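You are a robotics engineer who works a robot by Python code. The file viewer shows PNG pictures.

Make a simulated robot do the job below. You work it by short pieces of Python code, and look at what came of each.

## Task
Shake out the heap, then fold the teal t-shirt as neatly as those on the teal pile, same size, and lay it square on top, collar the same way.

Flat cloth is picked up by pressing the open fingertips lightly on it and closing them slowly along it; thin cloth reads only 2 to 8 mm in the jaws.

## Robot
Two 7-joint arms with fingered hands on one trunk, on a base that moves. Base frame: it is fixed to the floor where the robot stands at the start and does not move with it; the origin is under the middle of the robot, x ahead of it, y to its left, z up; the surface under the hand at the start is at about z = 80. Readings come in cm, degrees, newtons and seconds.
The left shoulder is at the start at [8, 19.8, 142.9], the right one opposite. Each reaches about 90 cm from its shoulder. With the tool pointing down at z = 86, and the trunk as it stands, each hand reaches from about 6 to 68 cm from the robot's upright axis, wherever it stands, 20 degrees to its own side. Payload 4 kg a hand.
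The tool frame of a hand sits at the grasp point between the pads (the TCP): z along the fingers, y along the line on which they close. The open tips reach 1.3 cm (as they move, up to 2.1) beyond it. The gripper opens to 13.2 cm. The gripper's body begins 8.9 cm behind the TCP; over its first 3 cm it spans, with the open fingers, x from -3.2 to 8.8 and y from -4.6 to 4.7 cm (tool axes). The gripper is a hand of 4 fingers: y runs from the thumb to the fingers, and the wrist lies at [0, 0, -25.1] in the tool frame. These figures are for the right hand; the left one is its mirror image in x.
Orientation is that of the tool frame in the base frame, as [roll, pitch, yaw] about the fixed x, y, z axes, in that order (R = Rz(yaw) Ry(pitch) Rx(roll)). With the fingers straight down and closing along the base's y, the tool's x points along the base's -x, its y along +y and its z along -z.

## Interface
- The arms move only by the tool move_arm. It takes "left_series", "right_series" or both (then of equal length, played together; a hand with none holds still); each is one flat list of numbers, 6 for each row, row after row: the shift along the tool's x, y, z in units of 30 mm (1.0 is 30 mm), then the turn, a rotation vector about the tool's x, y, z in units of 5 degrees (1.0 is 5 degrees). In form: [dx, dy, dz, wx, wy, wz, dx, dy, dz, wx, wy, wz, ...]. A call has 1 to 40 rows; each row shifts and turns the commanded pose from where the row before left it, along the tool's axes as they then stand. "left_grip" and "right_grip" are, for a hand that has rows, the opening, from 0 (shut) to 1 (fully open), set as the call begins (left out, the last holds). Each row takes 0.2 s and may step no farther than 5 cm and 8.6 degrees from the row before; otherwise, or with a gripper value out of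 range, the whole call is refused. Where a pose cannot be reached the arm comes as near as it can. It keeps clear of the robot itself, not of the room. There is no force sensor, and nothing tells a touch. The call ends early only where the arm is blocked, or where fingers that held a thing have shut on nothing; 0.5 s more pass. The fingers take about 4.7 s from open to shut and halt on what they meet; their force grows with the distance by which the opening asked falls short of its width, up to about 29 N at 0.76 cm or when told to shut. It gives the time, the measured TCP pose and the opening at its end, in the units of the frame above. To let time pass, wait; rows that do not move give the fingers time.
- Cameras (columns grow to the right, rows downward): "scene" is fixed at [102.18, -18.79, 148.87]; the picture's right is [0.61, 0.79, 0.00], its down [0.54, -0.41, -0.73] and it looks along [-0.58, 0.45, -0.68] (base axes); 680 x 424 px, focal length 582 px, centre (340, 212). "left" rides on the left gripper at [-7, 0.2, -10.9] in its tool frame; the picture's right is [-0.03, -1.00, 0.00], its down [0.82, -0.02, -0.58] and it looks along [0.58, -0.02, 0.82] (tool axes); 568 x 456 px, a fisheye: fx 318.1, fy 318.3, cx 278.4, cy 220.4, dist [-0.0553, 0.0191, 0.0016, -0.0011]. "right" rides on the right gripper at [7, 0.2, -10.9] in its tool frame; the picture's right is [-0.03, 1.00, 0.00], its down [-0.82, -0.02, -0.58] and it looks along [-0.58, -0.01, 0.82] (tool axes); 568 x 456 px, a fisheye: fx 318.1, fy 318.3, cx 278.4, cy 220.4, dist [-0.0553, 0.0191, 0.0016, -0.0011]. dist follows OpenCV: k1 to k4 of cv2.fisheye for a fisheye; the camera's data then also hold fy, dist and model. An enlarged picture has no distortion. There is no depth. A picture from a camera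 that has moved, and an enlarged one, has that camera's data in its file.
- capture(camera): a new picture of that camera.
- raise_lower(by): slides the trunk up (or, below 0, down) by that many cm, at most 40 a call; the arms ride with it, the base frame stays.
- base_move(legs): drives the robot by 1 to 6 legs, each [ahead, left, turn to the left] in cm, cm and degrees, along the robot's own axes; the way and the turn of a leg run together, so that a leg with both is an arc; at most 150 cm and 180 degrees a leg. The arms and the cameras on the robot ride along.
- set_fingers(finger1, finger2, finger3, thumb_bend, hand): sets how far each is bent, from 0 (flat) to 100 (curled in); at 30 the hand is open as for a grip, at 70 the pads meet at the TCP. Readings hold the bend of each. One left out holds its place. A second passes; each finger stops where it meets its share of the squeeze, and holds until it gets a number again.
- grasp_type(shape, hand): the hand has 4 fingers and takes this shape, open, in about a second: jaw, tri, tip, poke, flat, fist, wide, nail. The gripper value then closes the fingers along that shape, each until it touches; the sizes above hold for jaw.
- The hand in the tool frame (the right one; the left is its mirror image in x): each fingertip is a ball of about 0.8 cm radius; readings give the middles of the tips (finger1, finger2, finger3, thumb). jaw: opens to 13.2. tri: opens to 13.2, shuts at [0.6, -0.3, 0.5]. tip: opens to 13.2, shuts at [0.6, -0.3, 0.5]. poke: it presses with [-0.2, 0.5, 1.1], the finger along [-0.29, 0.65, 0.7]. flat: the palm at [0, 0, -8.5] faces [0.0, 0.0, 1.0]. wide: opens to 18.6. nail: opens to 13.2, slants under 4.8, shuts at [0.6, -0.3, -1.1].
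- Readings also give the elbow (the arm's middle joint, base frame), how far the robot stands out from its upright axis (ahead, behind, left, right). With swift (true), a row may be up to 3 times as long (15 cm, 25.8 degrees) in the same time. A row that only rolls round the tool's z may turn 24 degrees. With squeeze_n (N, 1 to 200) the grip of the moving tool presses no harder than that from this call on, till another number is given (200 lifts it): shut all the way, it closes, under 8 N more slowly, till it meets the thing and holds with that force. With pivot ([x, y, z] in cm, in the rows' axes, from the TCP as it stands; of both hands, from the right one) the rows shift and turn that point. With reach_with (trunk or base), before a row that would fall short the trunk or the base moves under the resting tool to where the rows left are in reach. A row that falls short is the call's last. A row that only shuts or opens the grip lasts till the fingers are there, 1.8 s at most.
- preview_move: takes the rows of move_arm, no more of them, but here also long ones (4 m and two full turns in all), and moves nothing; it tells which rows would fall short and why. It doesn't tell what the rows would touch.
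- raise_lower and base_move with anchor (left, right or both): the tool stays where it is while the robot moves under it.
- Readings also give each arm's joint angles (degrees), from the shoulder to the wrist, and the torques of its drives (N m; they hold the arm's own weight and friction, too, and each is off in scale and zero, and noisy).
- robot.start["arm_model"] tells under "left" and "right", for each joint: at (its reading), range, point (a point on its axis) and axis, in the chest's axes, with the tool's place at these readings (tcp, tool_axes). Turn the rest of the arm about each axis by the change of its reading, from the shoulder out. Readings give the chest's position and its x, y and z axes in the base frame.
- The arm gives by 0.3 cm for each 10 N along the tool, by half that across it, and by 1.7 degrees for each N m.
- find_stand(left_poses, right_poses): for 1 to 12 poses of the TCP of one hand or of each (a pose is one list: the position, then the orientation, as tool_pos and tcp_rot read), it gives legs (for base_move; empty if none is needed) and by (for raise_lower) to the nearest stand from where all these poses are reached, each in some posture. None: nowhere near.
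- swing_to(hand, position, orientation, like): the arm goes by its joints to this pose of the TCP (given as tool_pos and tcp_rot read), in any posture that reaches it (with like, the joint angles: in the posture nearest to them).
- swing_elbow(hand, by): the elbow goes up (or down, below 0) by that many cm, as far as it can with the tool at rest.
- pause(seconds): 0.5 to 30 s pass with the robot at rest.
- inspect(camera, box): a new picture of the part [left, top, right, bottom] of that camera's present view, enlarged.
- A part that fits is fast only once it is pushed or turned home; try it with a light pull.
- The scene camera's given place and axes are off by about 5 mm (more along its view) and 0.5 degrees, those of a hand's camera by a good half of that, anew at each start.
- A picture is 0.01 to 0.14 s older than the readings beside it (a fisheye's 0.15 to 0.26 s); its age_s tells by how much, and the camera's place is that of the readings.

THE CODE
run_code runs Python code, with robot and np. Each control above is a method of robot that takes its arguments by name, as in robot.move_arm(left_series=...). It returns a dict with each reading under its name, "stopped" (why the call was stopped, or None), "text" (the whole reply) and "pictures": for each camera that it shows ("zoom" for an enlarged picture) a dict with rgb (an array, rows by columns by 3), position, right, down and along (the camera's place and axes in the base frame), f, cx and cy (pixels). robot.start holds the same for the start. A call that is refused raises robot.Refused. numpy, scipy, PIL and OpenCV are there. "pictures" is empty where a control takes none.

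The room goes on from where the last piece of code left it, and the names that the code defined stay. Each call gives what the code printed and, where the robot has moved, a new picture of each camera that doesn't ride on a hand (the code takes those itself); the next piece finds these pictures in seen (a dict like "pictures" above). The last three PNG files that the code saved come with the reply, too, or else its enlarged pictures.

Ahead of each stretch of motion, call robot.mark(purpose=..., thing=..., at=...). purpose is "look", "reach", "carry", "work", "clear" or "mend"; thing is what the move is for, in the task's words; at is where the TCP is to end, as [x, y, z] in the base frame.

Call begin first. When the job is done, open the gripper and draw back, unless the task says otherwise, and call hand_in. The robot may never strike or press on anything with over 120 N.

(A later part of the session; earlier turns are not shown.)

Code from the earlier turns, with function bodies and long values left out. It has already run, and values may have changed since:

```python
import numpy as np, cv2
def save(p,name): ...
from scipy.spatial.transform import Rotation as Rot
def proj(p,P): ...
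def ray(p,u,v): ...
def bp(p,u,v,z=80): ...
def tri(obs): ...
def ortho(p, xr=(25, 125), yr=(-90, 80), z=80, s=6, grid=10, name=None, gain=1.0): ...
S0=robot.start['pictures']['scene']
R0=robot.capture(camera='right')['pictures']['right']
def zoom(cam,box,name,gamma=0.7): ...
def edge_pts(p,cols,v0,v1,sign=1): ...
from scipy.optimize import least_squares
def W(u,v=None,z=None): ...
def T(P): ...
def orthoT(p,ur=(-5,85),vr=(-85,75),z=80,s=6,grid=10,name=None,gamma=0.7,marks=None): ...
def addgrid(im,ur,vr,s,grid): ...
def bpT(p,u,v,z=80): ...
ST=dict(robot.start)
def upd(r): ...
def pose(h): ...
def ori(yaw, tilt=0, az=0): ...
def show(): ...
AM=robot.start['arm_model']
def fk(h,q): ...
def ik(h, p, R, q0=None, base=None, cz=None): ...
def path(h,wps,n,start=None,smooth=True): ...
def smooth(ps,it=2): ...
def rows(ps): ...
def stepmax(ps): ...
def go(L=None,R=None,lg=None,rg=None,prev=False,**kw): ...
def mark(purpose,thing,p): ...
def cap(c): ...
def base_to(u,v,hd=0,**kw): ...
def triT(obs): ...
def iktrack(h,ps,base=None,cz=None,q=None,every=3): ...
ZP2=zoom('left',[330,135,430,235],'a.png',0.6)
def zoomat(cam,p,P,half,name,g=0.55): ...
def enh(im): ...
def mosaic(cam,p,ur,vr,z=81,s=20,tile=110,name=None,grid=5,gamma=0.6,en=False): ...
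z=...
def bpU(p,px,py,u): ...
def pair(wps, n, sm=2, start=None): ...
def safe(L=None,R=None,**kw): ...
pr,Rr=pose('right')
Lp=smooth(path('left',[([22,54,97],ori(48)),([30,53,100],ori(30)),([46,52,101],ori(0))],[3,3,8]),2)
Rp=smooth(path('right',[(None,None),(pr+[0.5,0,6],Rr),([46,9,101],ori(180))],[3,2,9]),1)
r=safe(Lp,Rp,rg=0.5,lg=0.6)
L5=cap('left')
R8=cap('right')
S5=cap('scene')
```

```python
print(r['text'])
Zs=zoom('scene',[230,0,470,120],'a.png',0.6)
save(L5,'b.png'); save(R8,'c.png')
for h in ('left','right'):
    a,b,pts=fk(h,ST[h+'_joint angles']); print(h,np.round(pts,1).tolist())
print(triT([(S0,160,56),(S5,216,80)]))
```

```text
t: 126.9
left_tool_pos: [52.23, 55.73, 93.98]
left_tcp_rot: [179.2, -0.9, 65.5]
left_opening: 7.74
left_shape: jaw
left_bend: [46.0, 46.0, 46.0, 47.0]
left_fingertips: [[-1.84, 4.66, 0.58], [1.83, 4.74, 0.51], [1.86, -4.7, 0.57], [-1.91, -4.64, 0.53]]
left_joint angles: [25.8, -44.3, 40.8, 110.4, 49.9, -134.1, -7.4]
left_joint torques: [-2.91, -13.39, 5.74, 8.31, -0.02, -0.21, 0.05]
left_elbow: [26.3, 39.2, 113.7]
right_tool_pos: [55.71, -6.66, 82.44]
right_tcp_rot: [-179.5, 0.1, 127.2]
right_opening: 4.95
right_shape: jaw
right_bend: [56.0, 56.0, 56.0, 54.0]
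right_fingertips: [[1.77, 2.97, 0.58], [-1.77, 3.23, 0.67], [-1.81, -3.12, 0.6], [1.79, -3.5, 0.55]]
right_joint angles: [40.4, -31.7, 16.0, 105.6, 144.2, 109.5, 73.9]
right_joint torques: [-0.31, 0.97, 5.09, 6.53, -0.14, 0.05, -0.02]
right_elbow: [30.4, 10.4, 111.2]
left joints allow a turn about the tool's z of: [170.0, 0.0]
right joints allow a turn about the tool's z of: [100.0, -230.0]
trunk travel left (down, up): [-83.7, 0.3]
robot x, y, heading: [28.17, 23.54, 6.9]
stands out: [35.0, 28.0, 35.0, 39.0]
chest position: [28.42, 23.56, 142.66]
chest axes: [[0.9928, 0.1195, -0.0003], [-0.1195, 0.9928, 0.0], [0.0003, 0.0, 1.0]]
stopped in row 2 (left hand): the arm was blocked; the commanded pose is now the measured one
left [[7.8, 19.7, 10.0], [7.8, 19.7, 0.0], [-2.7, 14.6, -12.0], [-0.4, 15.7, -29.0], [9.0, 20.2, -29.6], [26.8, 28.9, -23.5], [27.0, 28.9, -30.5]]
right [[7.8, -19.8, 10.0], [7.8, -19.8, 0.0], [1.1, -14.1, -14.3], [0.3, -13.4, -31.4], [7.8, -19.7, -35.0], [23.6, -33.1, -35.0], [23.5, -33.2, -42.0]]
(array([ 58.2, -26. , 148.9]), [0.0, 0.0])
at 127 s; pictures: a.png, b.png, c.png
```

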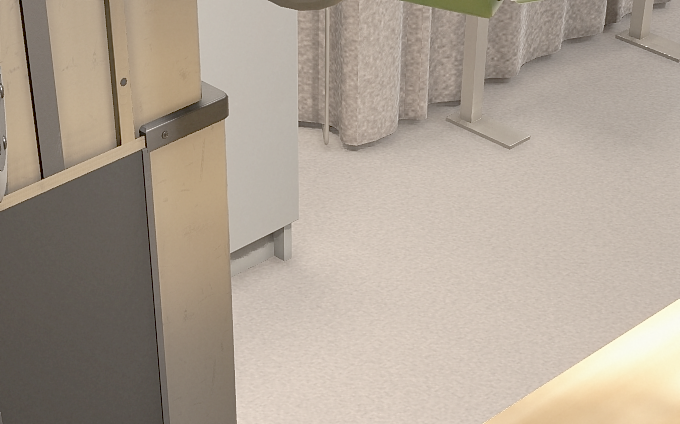

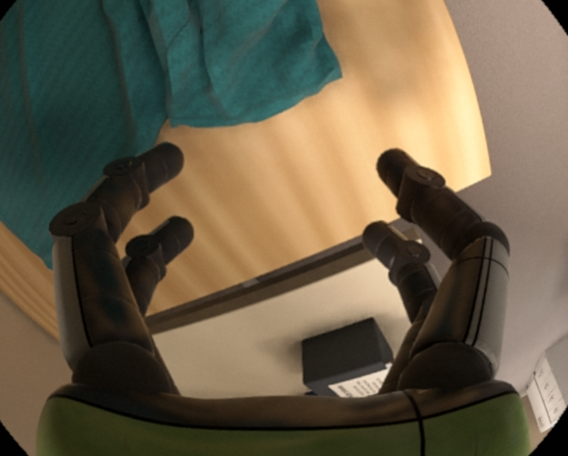

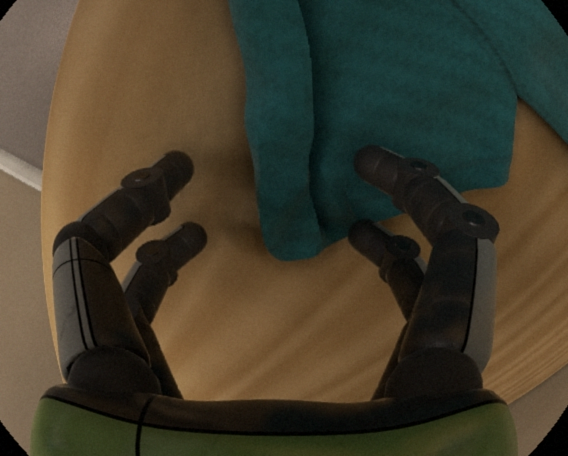

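```python
q=np.array(ST['left_joint angles']); p0,Rm,_=fk('left',q)
for q2 in (-50,-44.3,-40,-35,-30,-25,-20):
    def f(x):
        qq=np.r_[x[0],q2,x[1:]]; a,b,_=fk('left',qq); return np.r_[a-p0,Rot.from_matrix(b@Rm.T).as_rotvec()*30]
    s=least_squares(f,np.r_[q[0],q[2:]]); qq=np.r_[s.x[0],q2,s.x[1:]]
    print(np.round(qq),np.round(fk('left',qq)[2][2],1),np.round(fk('left',qq)[2][3],1),round(s.cost,3))
```

```text
[  26.  -50.   50.  105.   47. -130.  -10.] [ -3.7  14.1 -10.8] [ -0.6  15.6 -27.6] 0.0
[  26.  -44.   41.  110.   50. -134.   -7.] [ -2.7  14.6 -12. ] [ -0.4  15.7 -29. ] 0.0
[  26.  -40.   34.  115.   52. -137.   -5.] [ -1.9  15.  -12.8] [ -0.2  15.8 -29.9] 0.0
[  26.  -35.   26.  120.   55. -141.   -2.] [ -0.8  15.5 -13.7] [ -0.   15.9 -30.9] 0.0
[  26.  -30.   17.  125.   57. -144.   -0.] [  0.3  16.1 -14.5] [  0.2  16.  -31.7] 0.0
[  26.  -25.    9.  130.   59. -147.    2.] [  1.5  16.6 -15.2] [  0.3  16.1 -32.3] 0.0
[  26.  -20.   -0.  135.   61. -149.    4.] [  2.7  17.2 -15.8] [  0.5  16.1 -32.8] 0.0
at 127 s; pictures: none, as the robot has not moved
```

```python
mark('mend','left upper arm against the trunk',pose('left')[0])
r=upd(robot.swing_elbow(hand='left',by=-2.5)); show(); print(ST['left_joint torques'],ST['right_joint torques'])
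```

```text
STOPPED: stopped (right hand): the arm was blocked; the commanded pose is now the measured one
left [17.5 54.  94. ] x [0.52 0.85 0.01] z [ 0.02  0.01 -1.  ] open 7.79 q [25.7, -44.3, 40.8, 110.6, 50.2, -134.7, -7.0] elb [-10.  41. 114.]
right [13.5 -8.4 82.5] x [-0.5   0.86 -0.  ] z [-0.01 -0.01 -1.  ] open 6.62 q [40.4, -31.7, 16.1, 105.6, 144.1, 109.7, 73.9] elb [ -9.  12. 111.]
base [-10.2  24.9] 0.0 chest z 142.63 t 128.0
[-0.48, -1.95, 6.08, 7.79, -0.07, -0.09, 0.07] [-0.07, 1.42, 4.93, 6.22, -0.06, -0.07, -0.03]
at 128 s; pictures: scene
```

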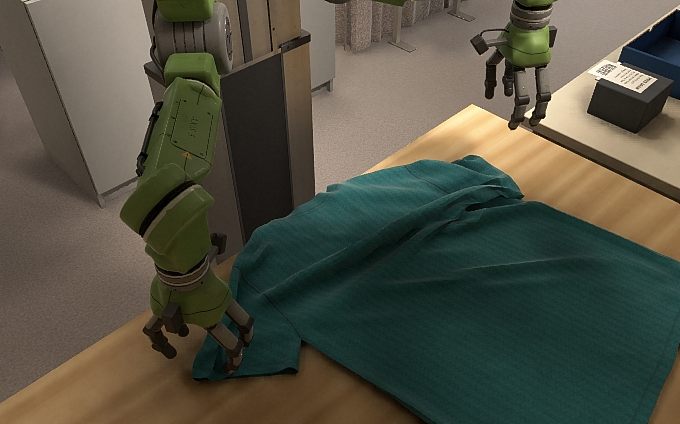

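```python
print(r['text'][-300:])
r=upd(robot.swing_elbow(hand='left',by=-2.5)); show(); print(ST['left_joint torques'],ST['right_joint torques'])
```

```text
[-83.6, 0.4]
robot x, y, heading: [28.17, 23.54, 6.9]
stands out: [35.0, 28.0, 35.0, 39.0]
chest position: [28.43, 23.56, 142.63]
chest axes: [[0.9928, 0.1195, -0.0003], [-0.1195, 0.9928, 0.0], [0.0003, 0.0, 1.0]]
stopped (right hand): the arm was blocked; the commanded pose is now the measured one
left [17.5 53.9 94. ] x [0.52 0.85 0.01] z [ 0.02  0.01 -1.  ] open 7.79 q [25.6, -39.3, 32.8, 116.0, 53.4, -139.1, -3.7] elb [-10.  41. 112.]
right [13.6 -8.3 82.5] x [-0.5   0.86  0.  ] z [-0.01 -0.   -1.  ] open 6.62 q [40.4, -34.4, 21.2, 102.9, 144.4, 109.2, 74.1] elb [ -9.  12. 111.]
base [-10.2  24.9] 0.0 chest z 142.4 t 128.7
[0.45, 1.84, 5.95, 8.02, 0.05, -0.18, 0.08] [-0.09, 1.7, 5.01, 6.45, 0.02, -0.1, 0.01]
at 129 s; pictures: scene
```

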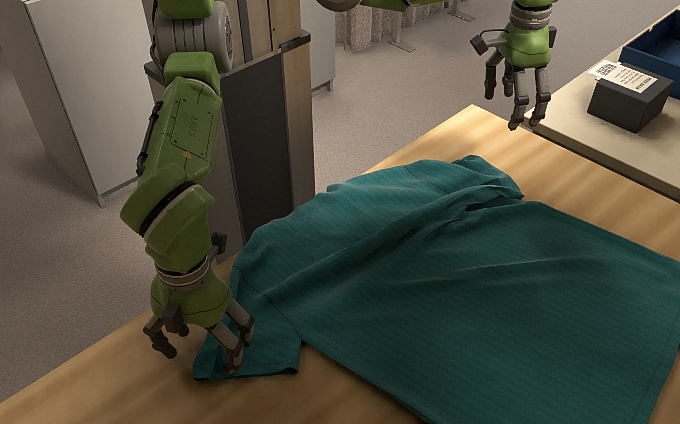

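```python
mark('reach','hem corners of the teal t-shirt',[46,9,100])
Lp=smooth(path('left',[([21,53,92],ori(52)),([28,52,91],ori(38)),([37,52,95],ori(15)),([46,52,100],ori(0))],[2,3,4,4]),1)
Rp=smooth(path('right',[([15.5,-7.3,85.8],ori(122)),([24,-3,88],ori(140)),([35,3,94],ori(163)),([46,9,100],ori(180))],[2,3,4,4]),1)
r=safe(Lp,Rp); show(); print(ST['left_joint torques'],ST['right_joint torques'])
L5=cap('left'); R8=cap('right'); S5=cap('scene')
a=mosaic('left',L5,(35,80),(25,70),z=80.5,s=16,name='b.png',gamma=0.5,tile=130,grid=5,en=True)
a=mosaic('right',R8,(35,80),(-12,33),z=80.5,s=16,name='c.png',gamma=0.5,tile=130,grid=5,en=True)
m=mosaic('scene',S5,(-5,66),(-20,70),z=80.5,s=11,name='a.png',gamma=0.5,tile=130,grid=10)
```

```text
left [46.1 52.1 99.9] x [ 1.    0.01 -0.  ] z [-0. -0. -1.] open 7.79 q [8.8, 14.8, 30.5, 67.2, 59.7, -147.5, -38.6] elb [ 17.  48. 117.]
right [46.1  9.  99.9] x [-1.   -0.    0.01] z [-0.01 -0.   -1.  ] open 6.62 q [-4.6, 10.5, 38.7, 61.7, 122.8, 144.2, 37.3] elb [ 16.   7. 118.]
base [-10.2  24.9] 0.0 chest z 142.41 t 132.4
[0.42, 19.39, 9.52, 8.41, 0.06, -0.27, 0.06] [0.18, 13.23, 11.02, 6.53, -0.15, 0.05, -0.07]
at 132 s; pictures: scene, b.png, c.png, a.png
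```

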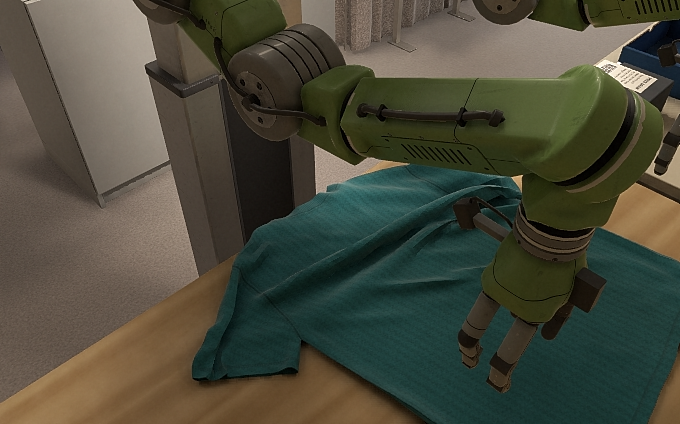

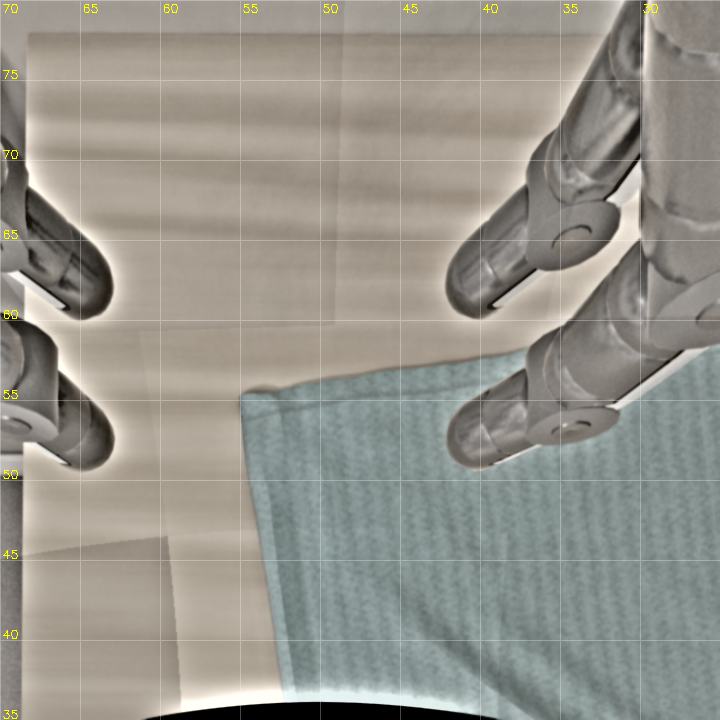

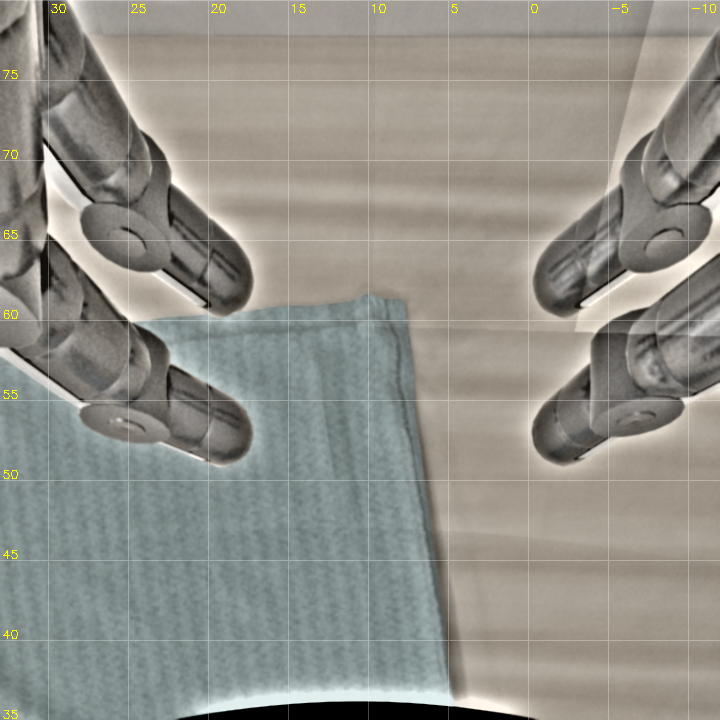

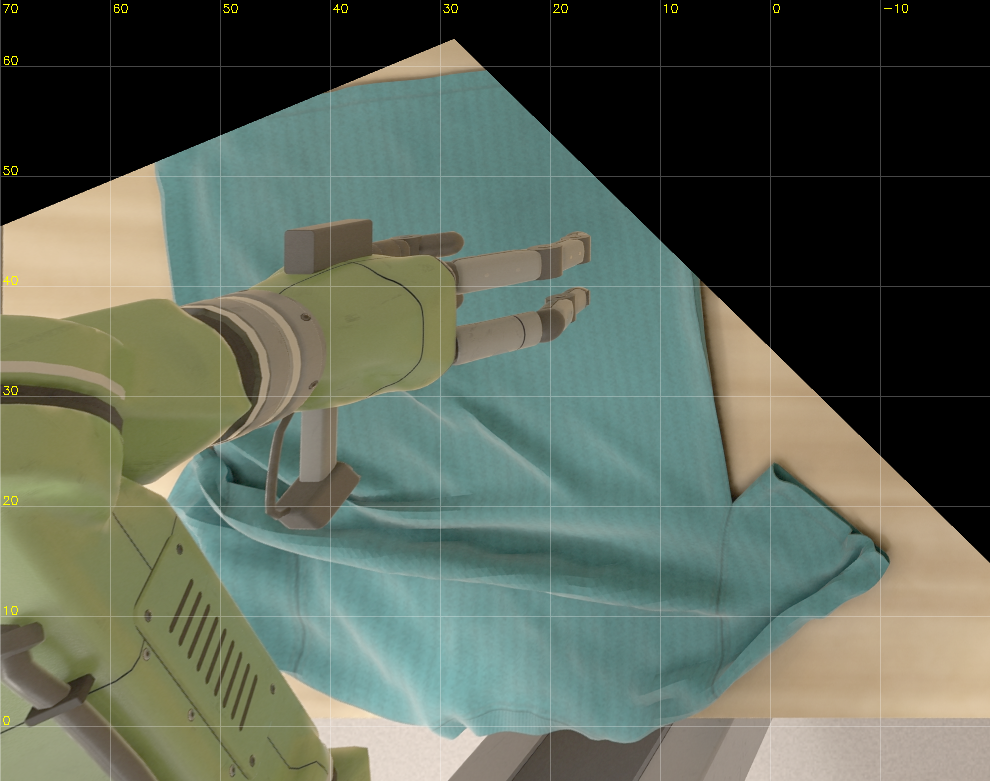

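```python
mark('reach','hem corners of the teal t-shirt',[58.2,8.7,81.4])
r=upd(robot.raise_lower(by=-14)); show()
Lp=smooth(path('left',[([52.6,53.3,84.5],ori(7)),([52.6,53.3,81.4],ori(7))],[5,3]),1)
Rp=smooth(path('right',[([58.2,8.7,84.5],ori(185,2)),([58.2,8.7,81.4],ori(185,2))],[5,3]),1)
r=safe(Lp,Rp,lg=0.26,rg=0.26); show(); print(ST['left_tool_pos'],ST['right_tool_pos'])
L5=cap('left'); R8=cap('right'); save(L5,'b.png'); save(R8,'c.png')
```

```text
left [46.1 52.1 86. ] x [ 1.    0.01 -0.  ] z [-0. -0. -1.] open 7.79 q [8.8, 17.0, 25.5, 70.6, 61.1, -149.1, -37.3] elb [ 17.  48. 103.]
right [46.  9. 86.] x [-1. -0.  0.] z [-0. -0. -1.] open 6.62 q [-4.5, 10.7, 38.2, 61.8, 123.1, 143.9, 37.6] elb [ 16.   7. 104.]
base [-10.2  24.9] 0.0 chest z 128.63 t 134.6
left [52.6 53.3 81.6] x [0.99 0.12 0.  ] z [ 0. -0. -1.] open 3.48 q [9.0, 36.2, 8.4, 54.4, 42.4, -122.5, -50.0] elb [ 22.  49. 106.]
right [58.3  8.7 81.6] x [-1.   -0.09 -0.04] z [ 0.04  0.   -1.  ] open 3.34 q [-3.4, 50.9, 3.8, 33.8, 147.2, 104.3, 55.5] elb [ 27.   7. 111.]
base [-10.2  24.9] 0.0 chest z 128.65 t 136.6
[87.12, 59.24, 81.59] [98.15, 15.67, 81.64]
at 137 s; pictures: scene, b.png, c.png
```

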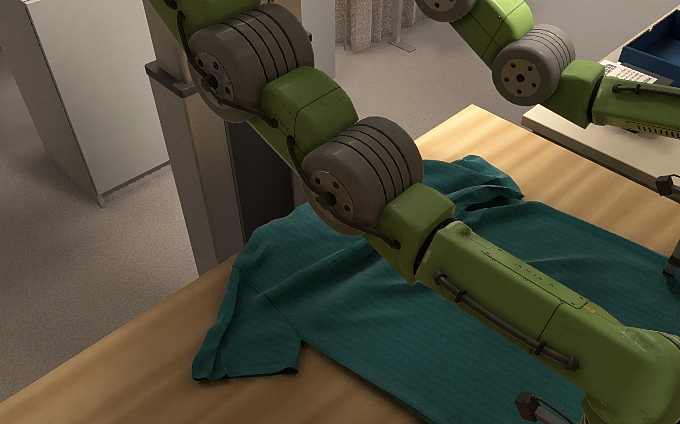

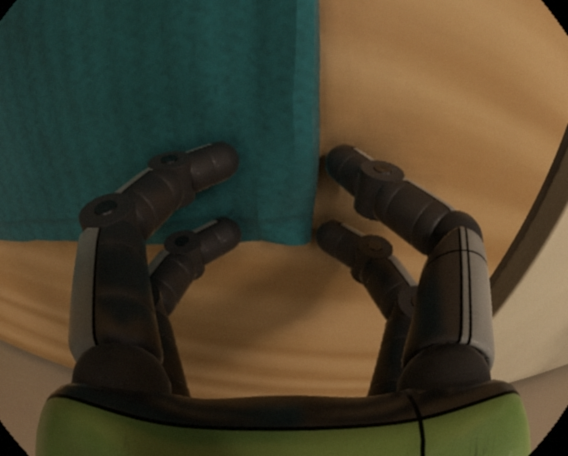

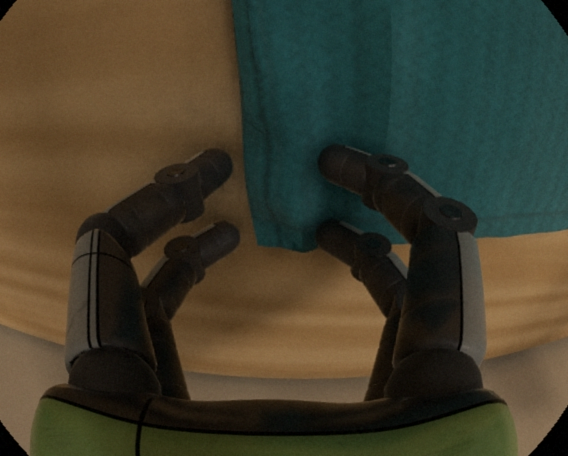

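```python
r=go(L=path('left',[(None,None)],[1]),R=path('right',[(None,None)],[1]),lg=0,rg=0)
print(ST['left_opening'],ST['right_opening'])
mark('work','pull the teal t-shirt flat by its hem',[65,1.2,82.8])
Lp=smooth(path('left',[([53.5,52.6,83.5],ori(6,3)),([59.5,47,84],ori(1,15)),([65,46.3,82.8],ori(0,27))],[2,5,5]),1)
Rp=smooth(path('right',[([58.7,7.9,83.5],ori(184,6)),([61.3,1.9,84],ori(181,18)),([65,1.2,82.8],ori(180,27))],[2,5,5]),1)
r=safe(Lp,Rp); show()
L5=cap('left'); R8=cap('right'); S5=cap('scene'); save(L5,'b.png'); save(R8,'c.png')
m=mosaic('scene',S5,(-5,66),(-20,70),z=80.5,s=11,name='a.png',gamma=0.5,tile=130,grid=10)
```

```text
0.0 0.0
left [64.9 46.2 82.6] x [ 0.89 -0.    0.46] z [ 0.46  0.   -0.89] open 0.0 q [1.6, 38.9, 2.4, 55.0, 24.2, -81.7, -68.4] elb [ 22.  45. 105.]
right [64.7  1.2 82.5] x [-0.89  0.   -0.45] z [ 0.45 -0.   -0.89] open 0.0 q [4.1, 37.2, 7.1, 51.2, 158.6, 81.3, 62.5] elb [ 22.   3. 106.]
base [-10.2  24.9] 0.0 chest z 128.63 t 142.5
at 143 s; pictures: scene, b.png, c.png, a.png
```

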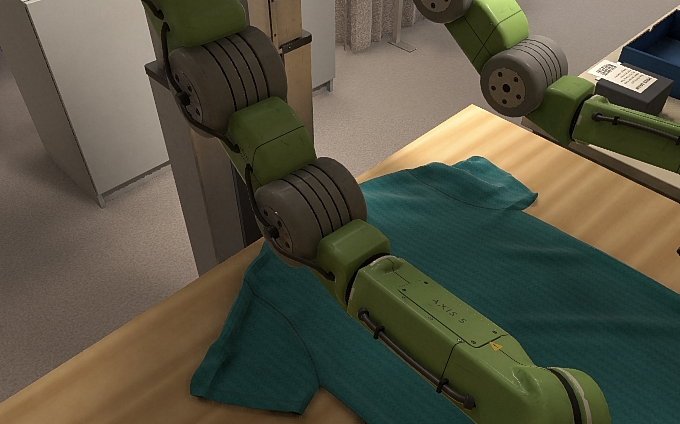

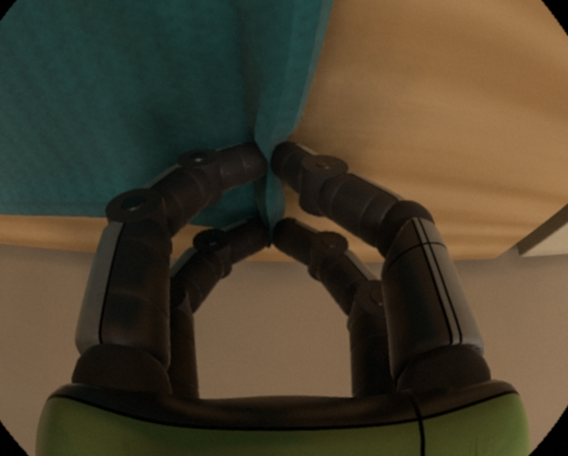

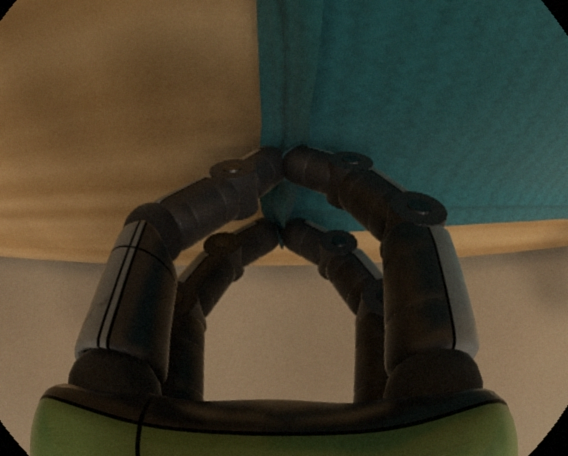

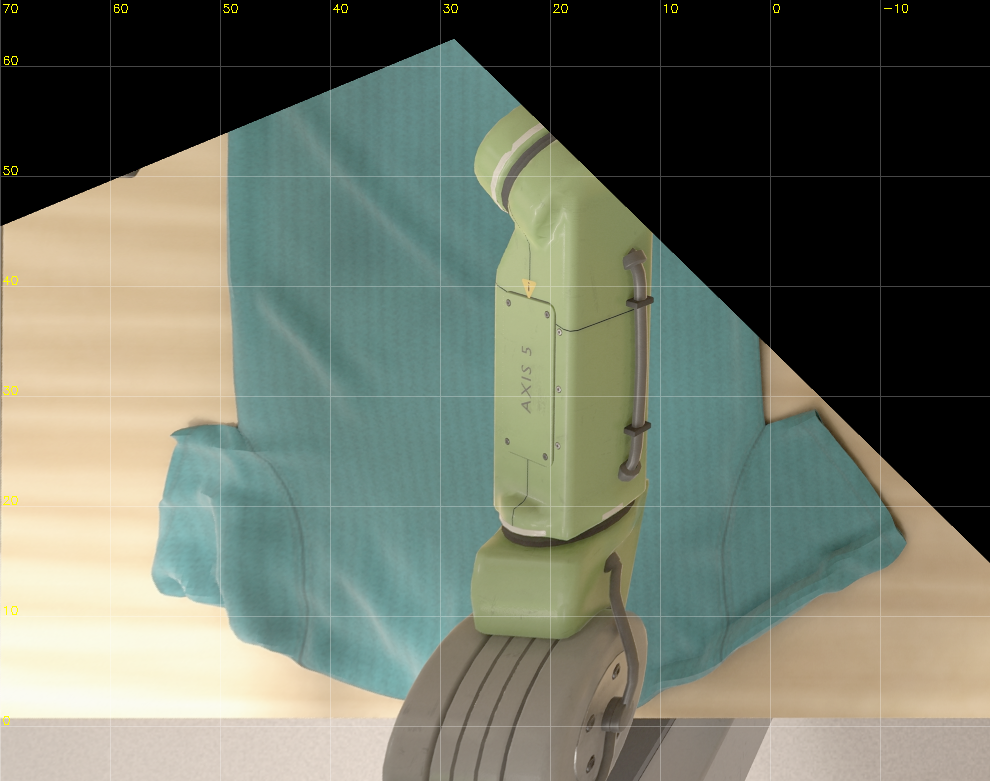

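```python
def ikp(h,p,R,base,cz,q0):
    Rb=Rot.from_euler('z',base[2],degrees=True)
    pc=Rb.inv().apply(np.array(p,float)-[base[0],base[1],cz]); Rc=(Rb.inv()*R).as_matrix()
    rg=np.array(AM[h]['range']); q0=np.clip(np.array(q0,float),rg[:,0]+2.1,rg[:,1]-2.1)
    def f(q):
        a,b,_=fk(h,q); return np.r_[a-pc,Rot.from_matrix(b@Rc.T).as_rotvec()*30,(q-q0)*0.0005,(q[2]-35)*0.002]
    s=least_squares(f,q0,bounds=(rg[:,0]+2,rg[:,1]-2))
    a,b,pts=fk(h,s.x)
    P=Rb.apply(np.array(pts[1:]+[a]))+[base[0],base[1],cz]
    return np.round(s.x),round(float(np.linalg.norm(s.fun[:6])),2),P
def dense(P): return np.concatenate([np.linspace(a,b,8) for a,b in zip(P[:-1],P[1:])])
def check(base,cz,Ls,Rs):
    ql=[0,0,30,80,45,-120,-40]; qr=[0,0,30,80,135,120,40]
    for (pl,Rl),(pr,Rr) in zip(Ls,Rs):
        ql,el,Pl=ikp('left',pl,Rl,base,cz,ql); qr,er,Pr=ikp('right',pr,Rr,base,cz,qr)
        d=np.linalg.norm(dense(Pl)[:,None]-dense(Pr)[None],axis=2).min()
        print('  L',ql,el,' R',qr,er,' gap',round(d,1),'elbow z',round(Pl[2,2]),round(Pr[2,2]))
Ls=[([65,1.5,81.5],ori(0,4)),([65,10,91],ori(0,10)),([65,19.5,82.5],ori(0,10))]
Rs=[([15.5,-9,81.5],ori(123)),([15.5,10,100],ori(180,25,90)),([15.5,29.5,83],ori(237,30,80))]
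for base,cz in [((-10,20,-30),128),((-10,15,-30),128),((-10,15,-40),128),((-10,10,-30),130),((-10,20,-40),128),((-8,15,-20),128)]:
    print(base,cz); check(base,cz,Ls,Rs)
```

```text
(-10, 20, -30) 128
  L [  1.  71. -12.  19.  22. -84. -36.] 2.87  R [-15. -23.  36. 102. 115. 154.  66.] 0.0  gap 34.2 elbow z 117 97
  L [   7.   40.   34.   25.   32. -110.  -32.] 0.0  R [-31. -52.  93.  84. 137. 162.  35.] 1.77  gap 22.4 elbow z 114 107
  L [  16.   30.   35.   28.   28. -100.  -45.] 0.0  R [-65.   4. -10. 123. 162. 116.  35.] 0.1  gap 16.0 elbow z 109 94
(-10, 15, -30) 128
  L [  5.  71. -12.  19.  23. -86. -39.] 1.15  R [-24. -25.  36. 104. 115. 154.  76.] 0.0  gap 32.3 elbow z 117 97
  L [  11.   35.   34.   36.   36. -117.  -33.] 0.0  R [-41. -47.  93.  80. 136. 162.  44.] 0.31  gap 18.6 elbow z 112 107
  L [  21.   27.   34.   35.   31. -103.  -49.] 0.0  R [-71.   4.   1. 111. 162. 111.  42.] 0.01  gap 12.5 elbow z 108 95
(-10, 15, -40) 128
  L [ 17.  50.  20.  11.  26. -93. -39.] 0.0  R [-33. -18.  36.  97. 115. 153.  76.] 0.0  gap 30.1 elbow z 115 97
  L [  24.   27.   37.   46.   41. -125.  -31.] 0.0  R [-48. -38.  93.  70. 136. 162.  41.] 0.29  gap 16.3 elbow z 109 108
  L [  34.   20.   34.   45.   34. -110.  -49.] 0.0  R [-77.  14. -12. 113. 162. 114.  38.] 0.39  gap 9.9 elbow z 105 95
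(-10, 10, -30) 130
  L [  9.  69. -12.  19.  23. -85. -44.] 0.23  R [-34. -26.  35. 102. 122. 145.  93.] 0.0  gap 30.6 elbow z 118 99
  L [  16.   30.   34.   41.   37. -117.  -38.] 0.0  R [-50. -34.  77.  87. 134. 162.  53.] 0.0  gap 15.7 elbow z 111 106
  L [  26.   25.   34.   34.   30. -100.  -55.] 0.0  R [-78.  15. -12. 108. 162. 104.  50.] 0.58  gap 10.7 elbow z 109 97
(-10, 20, -40) 128
  L [ 12.  71. -12.  19.  24. -87. -36.] 0.42  R [-25. -17.  36.  95. 116. 153.  68.] 0.0  gap 33.7 elbow z 117 97
  L [  19.   31.   34.   42.   38. -122.  -28.] 0.0  R [-40. -42.  93.  72. 137. 162.  33.] 1.78  gap 19.9 elbow z 110 108
  L [  29.   22.   34.   42.   33. -108.  -44.] 0.0  R [-70.  10. -12. 119. 162. 118.  30.] 0.39  gap 13.3 elbow z 106 95
(-8, 15, -20) 128
  L [ -7.  71. -12.  19.  23. -85. -38.] 2.4  R [-13. -36.  35. 114. 117. 151.  78.] 0.0  gap 33.3 elbow z 117 98
  L [  -1.   39.   34.   28.   33. -112.  -33.] 0.0  R [-34. -61.  92.  96. 135. 162.  46.] 0.0  gap 20.5 elbow z 114 107
  L [   8.   30.   34.   29.   29. -100.  -47.] 0.0  R [-69. -17.  28. 102. 162. 105.  51.] 0.0  gap 14.5 elbow z 109 96
at 143 s; pictures: none, as the robot has not moved
```

```python
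Ls=[([62,1.8,81.6],ori(0,8)),([62,10,91],ori(0,5)),([62,19.5,82.5],ori(0,5))]
Rs=[([15.5,-9,81.5],ori(123)),([15.5,10,99],ori(180,30,70)),([15.5,29.5,83],ori(230,30,60))]
for base,cz in [((-10,25,-35),128),((-10,25,-35),124),((-10,24,-30),126),((-10,28,-40),126),((-9,27,-30),126)]:
    print(base,cz); check(base,cz,Ls,Rs)
def torobot(p,b):
    Rb=Rot.from_euler('z',b[2],degrees=True).inv(); q=dict(p)
    q['position']=Rb.apply(p['position']-[b[0],b[1],0])
    for k in('right','down','along'): q[k]=Rb.apply(p[k])
    return q
A=torobot(S0,[-0.21,-0.2,0]); b2=W(-23.4,22.4,0); B_=torobot(S0,[b2[0],b2[1],7.1]); C_=torobot(S0,[28.17,23.54,6.9])
for nm,pb,pc in [('top front-left outer',(254,13),(310,37)),('top front-left inner',(224,27),(279,48)),('top front-right inner',(160,52),(217,77)),('top front-right outer',(125,66),(186,90)),('top back-right',(93,43),(145,65))]:
    X,e=tri([(B_,*pb),(C_,*pc)]); print(nm,np.round(X,1),e)
```

```text
(-10, 25, -35) 128
  L [  1.  70. -12.  19.  19. -83. -30.] 0.44  R [-11. -17.  36.  96. 116. 153.  59.] 0.0  gap 34.3 elbow z 117 97
  L [   8.   40.   34.   27.   38. -118.  -23.] 0.0  R [-22. -49.  86.  90. 142. 162.  23.] 0.0  gap 25.2 elbow z 114 106
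  L [  17.   27.   35.   34.   34. -110.  -36.] 0.0  R [-66. -26.  33. 105. 162. 103.  41.] 0.0  gap 18.5 elbow z 108 97
(-10, 25, -35) 124
  L [  1.  61.  10.  11.  22. -91. -28.] 0.0  R [-11. -24.  53.  89. 108. 162.  51.] 0.0  gap 33.8 elbow z 114 96
  L [   8.   41.   37.   28.   42. -126.  -19.] 0.0  R [-22. -53.  93.  89. 142. 162.  25.] 1.42  gap 23.7 elbow z 111 103
  L [  17.   27.   35.   40.   40. -121.  -31.] 0.0  R [-66. -27.  39. 106. 158. 112.  38.] 0.0  gap 16.5 elbow z 105 93
(-10, 24, -30) 126
  L [ -4.  72. -12.  19.  20. -85. -30.] 0.83  R [ -7. -23.  41.  99. 108. 162.  52.] 0.0  gap 34.0 elbow z 116 96
  L [   3.   45.   34.   20.   37. -117.  -24.] 0.0  R [-19. -57.  92.  93. 141. 162.  25.] 0.0  gap 25.1 elbow z 115 105
  L [  12.   30.   35.   30.   35. -111.  -35.] 0.0  R [-65. -29.  38. 105. 159. 105.  44.] 0.0  gap 17.8 elbow z 108 95
(-10, 28, -40) 126
  L [  4.  69.  -5.  16.  20. -87. -27.] 0.01  R [-12. -11.  37.  91. 110. 159.  49.] 0.0  gap 34.8 elbow z 116 96
  L [  11.   40.   35.   29.   41. -124.  -19.] 0.0  R [-21. -48.  93.  80. 143. 162.  18.] 1.1  gap 25.3 elbow z 112 105
  L [  20.   26.   35.   39.   38. -117.  -31.] 0.0  R [-63. -26.  36. 106. 162. 110.  31.] 0.0  gap 18.5 elbow z 106 95
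(-9, 27, -30) 126
  L [ -7.  73. -12.  19.  20. -85. -27.] 1.54  R [ -2. -22.  41.  99. 108. 162.  46.] 0.0  gap 35.1 elbow z 116 96
  L [  -0.   47.   34.   15.   35. -113.  -23.] 0.0  R [-12. -62.  93.  94. 142. 162.  18.] 0.9  gap 27.4 elbow z 116 106
  L [   8.   31.   36.   29.   34. -111.  -32.] 0.0  R [-61. -34.  39. 110. 161. 106.  40.] 0.0  gap 20.1 elbow z 108 96
top front-left outer [ -4.4  13.2 102. ] [np.float64(0.49), np.float64(0.49)]
top front-left inner [-8.3  8.9 99.6] [np.float64(0.18), np.float64(0.18)]
top front-right inner [ -5.1  -6.5 101.3] [np.float64(0.2), np.float64(0.2)]
top front-right outer [ -1.6 -14.4 103.4] [np.float64(0.11), np.float64(0.11)]
top back-right [-17.  -12.7 101. ] [np.float64(0.07), np.float64(0.07)]
at 143 s; pictures: none, as the robot has not moved
```

```python
mark('reach','right sleeve and hem corner of the teal t-shirt',[15.5,-9,96])
pl,Rl=pose('left'); pr,Rr=pose('right')
Lp=smooth(path('left',[(pl+[0,0.7,-0.2],Rl),(pl+[0,1,5],ori(3,25)),([61,45,93],ori(33,12,33))],[3,2,10]),1)
Rp=smooth(path('right',[(pr+[0,-0.7,-0.2],Rr),(pr+[0,-1,5],ori(180,25)),([30,11,97],ori(156))],[3,2,10]),1)
r=safe(Lp,Rp,lg=0.45,rg=0.45); show()
L5=cap('left'); R8=cap('right'); S5=cap('scene'); save(R8,'c.png')
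a=mosaic('left',L5,(50,80),(30,60),z=80.5,s=20,name='b.png',gamma=0.5,tile=130,grid=5,en=True)
m=mosaic('scene',S5,(-5,66),(-20,70),z=80.5,s=11,name='a.png',gamma=0.5,tile=130,grid=10)
```

```text
NOT RUN: right hand would fall short: row 15 (row 15: joint 3, 6 at its end (1 is at the shoulder); short by 2.9 cm and 3.0 degrees; the last pose is in reach with the trunk moved by 5.0 cm; with reach_with the robot looks for a place from which the rows are in reach)
left fingertips at the last pose, as now bent (base frame): [[96.0, 50.0, 92.2], [98.6, 52.4, 92.8], [97.6, 53.5, 92.8], [94.9, 51.1, 92.1]]
right fingertips at the last pose, as now bent (base frame): [[68.3, 15.9, 96.6], [71.8, 14.8, 96.3], [71.3, 13.4, 96.4], [68.0, 14.8, 96.4]] [(15, np.float64(2.09), np.float64(3.28)), (15, np.float64(3.76), np.float64(3.45))]
left [64.9 46.2 82.6] x [ 0.89 -0.    0.46] z [ 0.46  0.   -0.89] open 0.0 q [1.6, 38.9, 2.4, 55.0, 24.2, -81.7, -68.4] elb [ 22.  45. 105.]
right [64.7  1.2 82.5] x [-0.89  0.   -0.45] z [ 0.45 -0.   -0.89] open 0.0 q [4.1, 37.2, 7.1, 51.2, 158.6, 81.3, 62.5] elb [ 22.   3. 106.]
base [-10.2  24.9] 0.0 chest z 128.63 t 142.5
at 143 s; pictures: scene, c.png, b.png, a.png
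```

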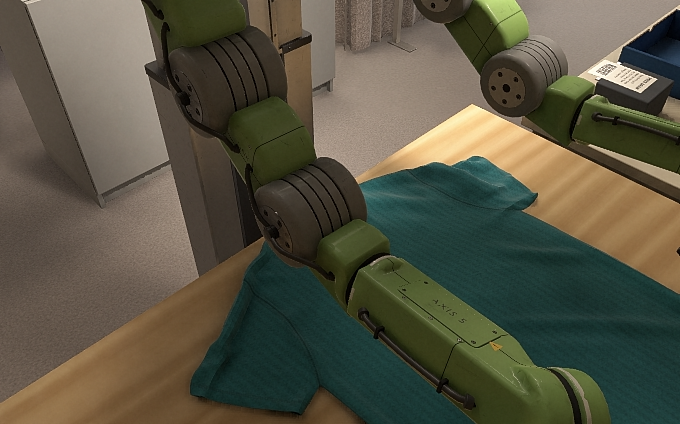

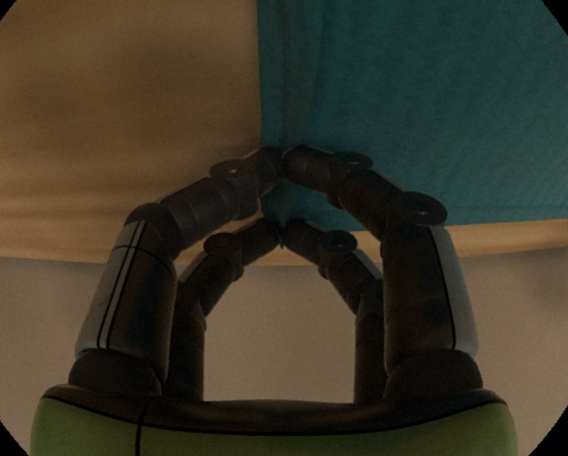

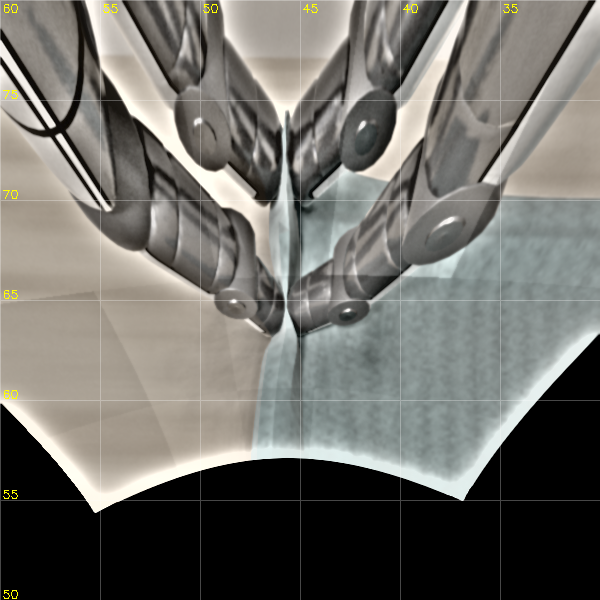

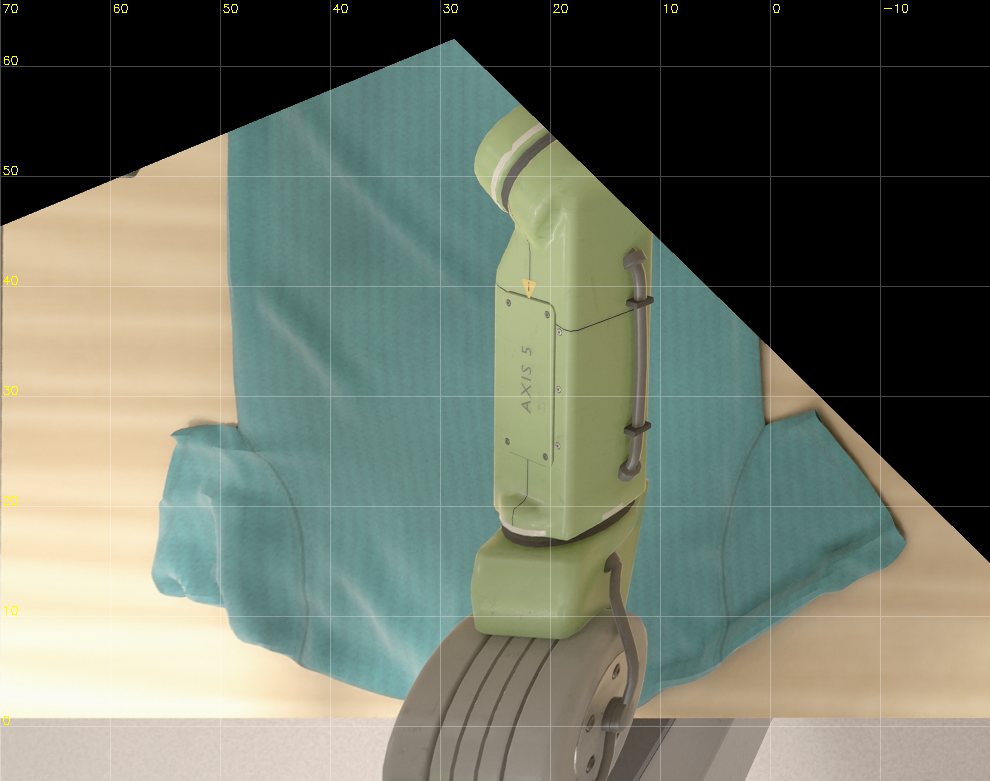

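```python
Rp=smooth(path('right',[(pr+[0,-0.7,-0.2],Rr),(pr+[0,-1,5],ori(180,25)),([30,11,93],ori(156,15))],[3,2,10]),1)
r=safe(Lp,Rp,lg=0.45,rg=0.45); show()
if r:
    L5=cap('left'); R8=cap('right'); S5=cap('scene'); save(R8,'c.png')
    a=mosaic('left',L5,(50,80),(30,60),z=80.5,s=20,name='b.png',gamma=0.5,tile=130,grid=5,en=True)
    m=mosaic('scene',S5,(-5,66),(-20,70),z=80.5,s=11,name='a.png',gamma=0.5,tile=130,grid=10)
```

```text
left [61. 45. 93.] x [0.82 0.54 0.2 ] z [ 0.17  0.11 -0.98] open 5.98 q [-2.3, 46.7, 11.4, 50.9, 35.9, -123.1, -13.3] elb [ 26.  44. 111.]
right [30.  11.  93.1] x [-0.88  0.4  -0.24] z [ 0.26  0.   -0.97] open 6.01 q [-12.9, -29.5, 49.9, 112.0, 103.8, 162.1, 52.1] elb [ -1.   5. 100.]
base [-10.2  24.9] 0.0 chest z 128.57 t 147.0
at 147 s; pictures: scene, c.png, b.png, a.png
```

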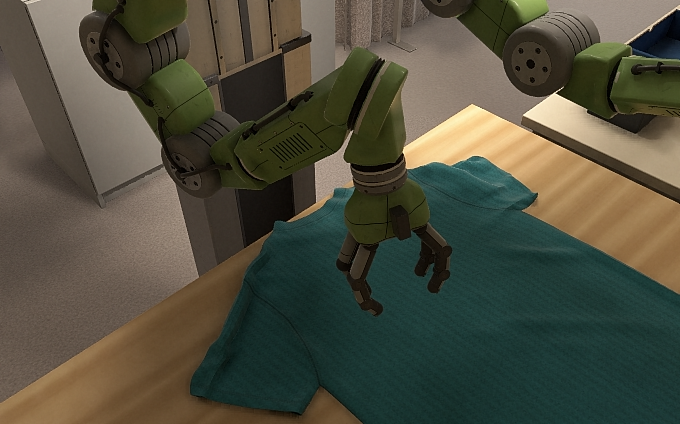

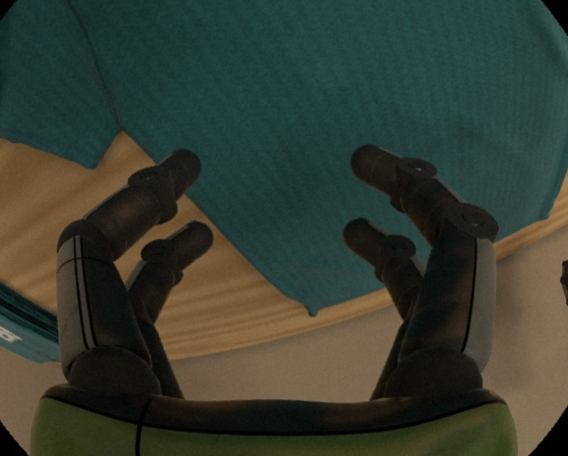

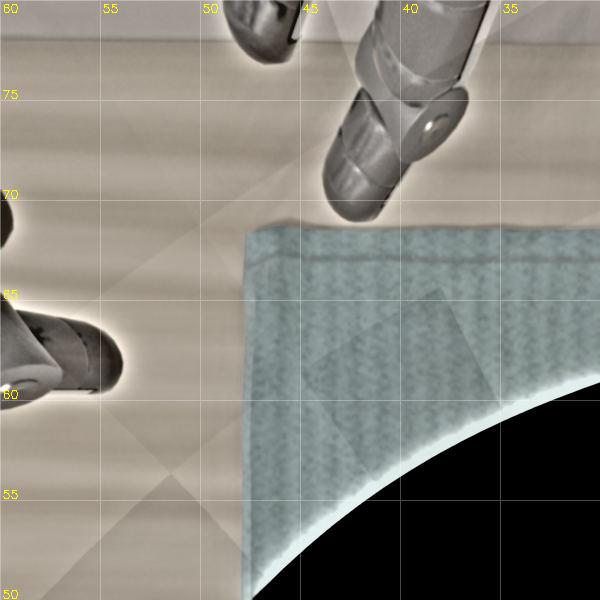

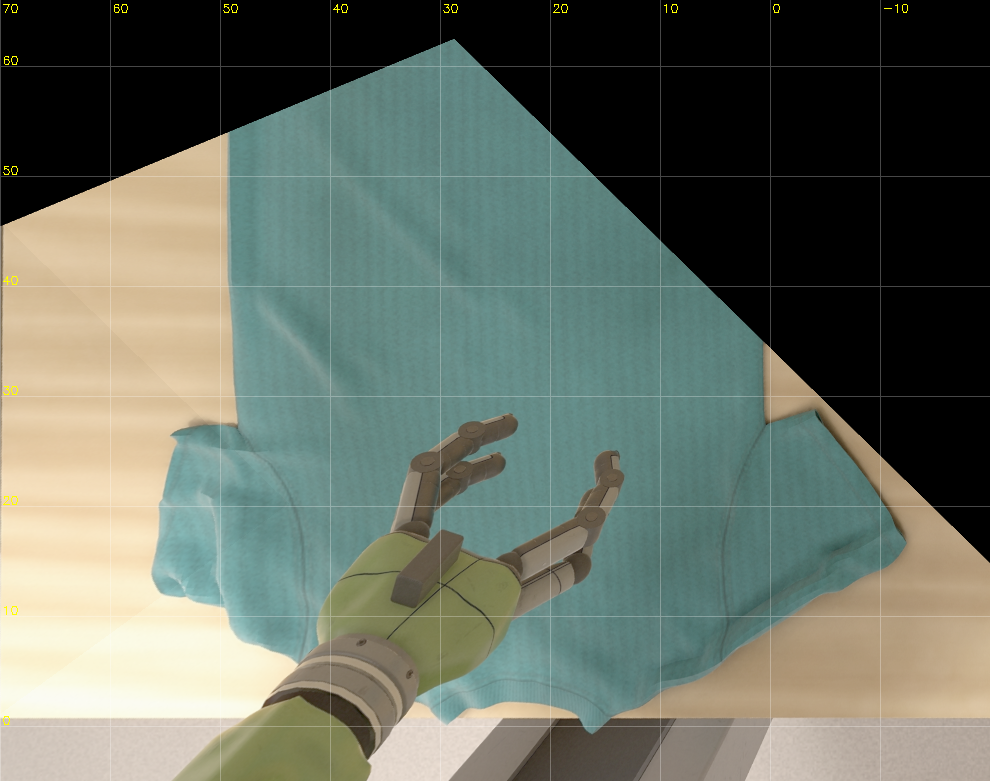

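```python
print('armpit',bpT(R8,120,130,80.4),bpT(S5,320,386,80.4),' cuff low',bpT(R8,95,168,80.4),bpT(S5,302,414,80.4),'hem',bpT(R8,313,315,80.4),bpT(R8,549,219,80.4))
Rflat=R8; Sflat=S5
r=base_to(-10.3,24.5,-33); show()
L5=cap('left'); R8=cap('right'); S5=cap('scene')
a=mosaic('left',L5,(50,80),(-12,22),z=80.5,s=20,name='b.png',gamma=0.5,tile=130,grid=5,en=True)
a=mosaic('right',R8,(0,35),(-22,12),z=80.7,s=20,name='c.png',gamma=0.5,tile=130,grid=5,en=True)
m=mosaic('scene',S5,(-5,66),(-20,70),z=80.5,s=11,name='a.png',gamma=0.5,tile=130,grid=10)
```

```text
armpit [27.7 -0.5 80.4] [27.4  0.4 80.4]  cuff low [29.2 -5.4 80.4] [28.7 -3.8 80.4] hem [70.1  0.7 80.4] [70.6 48.4 80.4]
left [60.2  2.4 93. ] x [ 0.98 -0.    0.2 ] z [ 0.2  -0.   -0.98] open 5.98 q [-2.3, 46.6, 11.5, 51.0, 35.9, -123.2, -13.3] elb [ 31.  20. 111.]
right [15.7 -9.1 93.1] x [-0.51  0.82 -0.24] z [ 0.22 -0.14 -0.97] open 6.01 q [-12.9, -29.5, 49.9, 112.1, 103.8, 162.1, 52.1] elb [-13.   3. 100.]
base [-10.1  24.5] -33.5 chest z 128.57 t 149.2
at 149 s; pictures: scene, b.png, c.png, a.png
```

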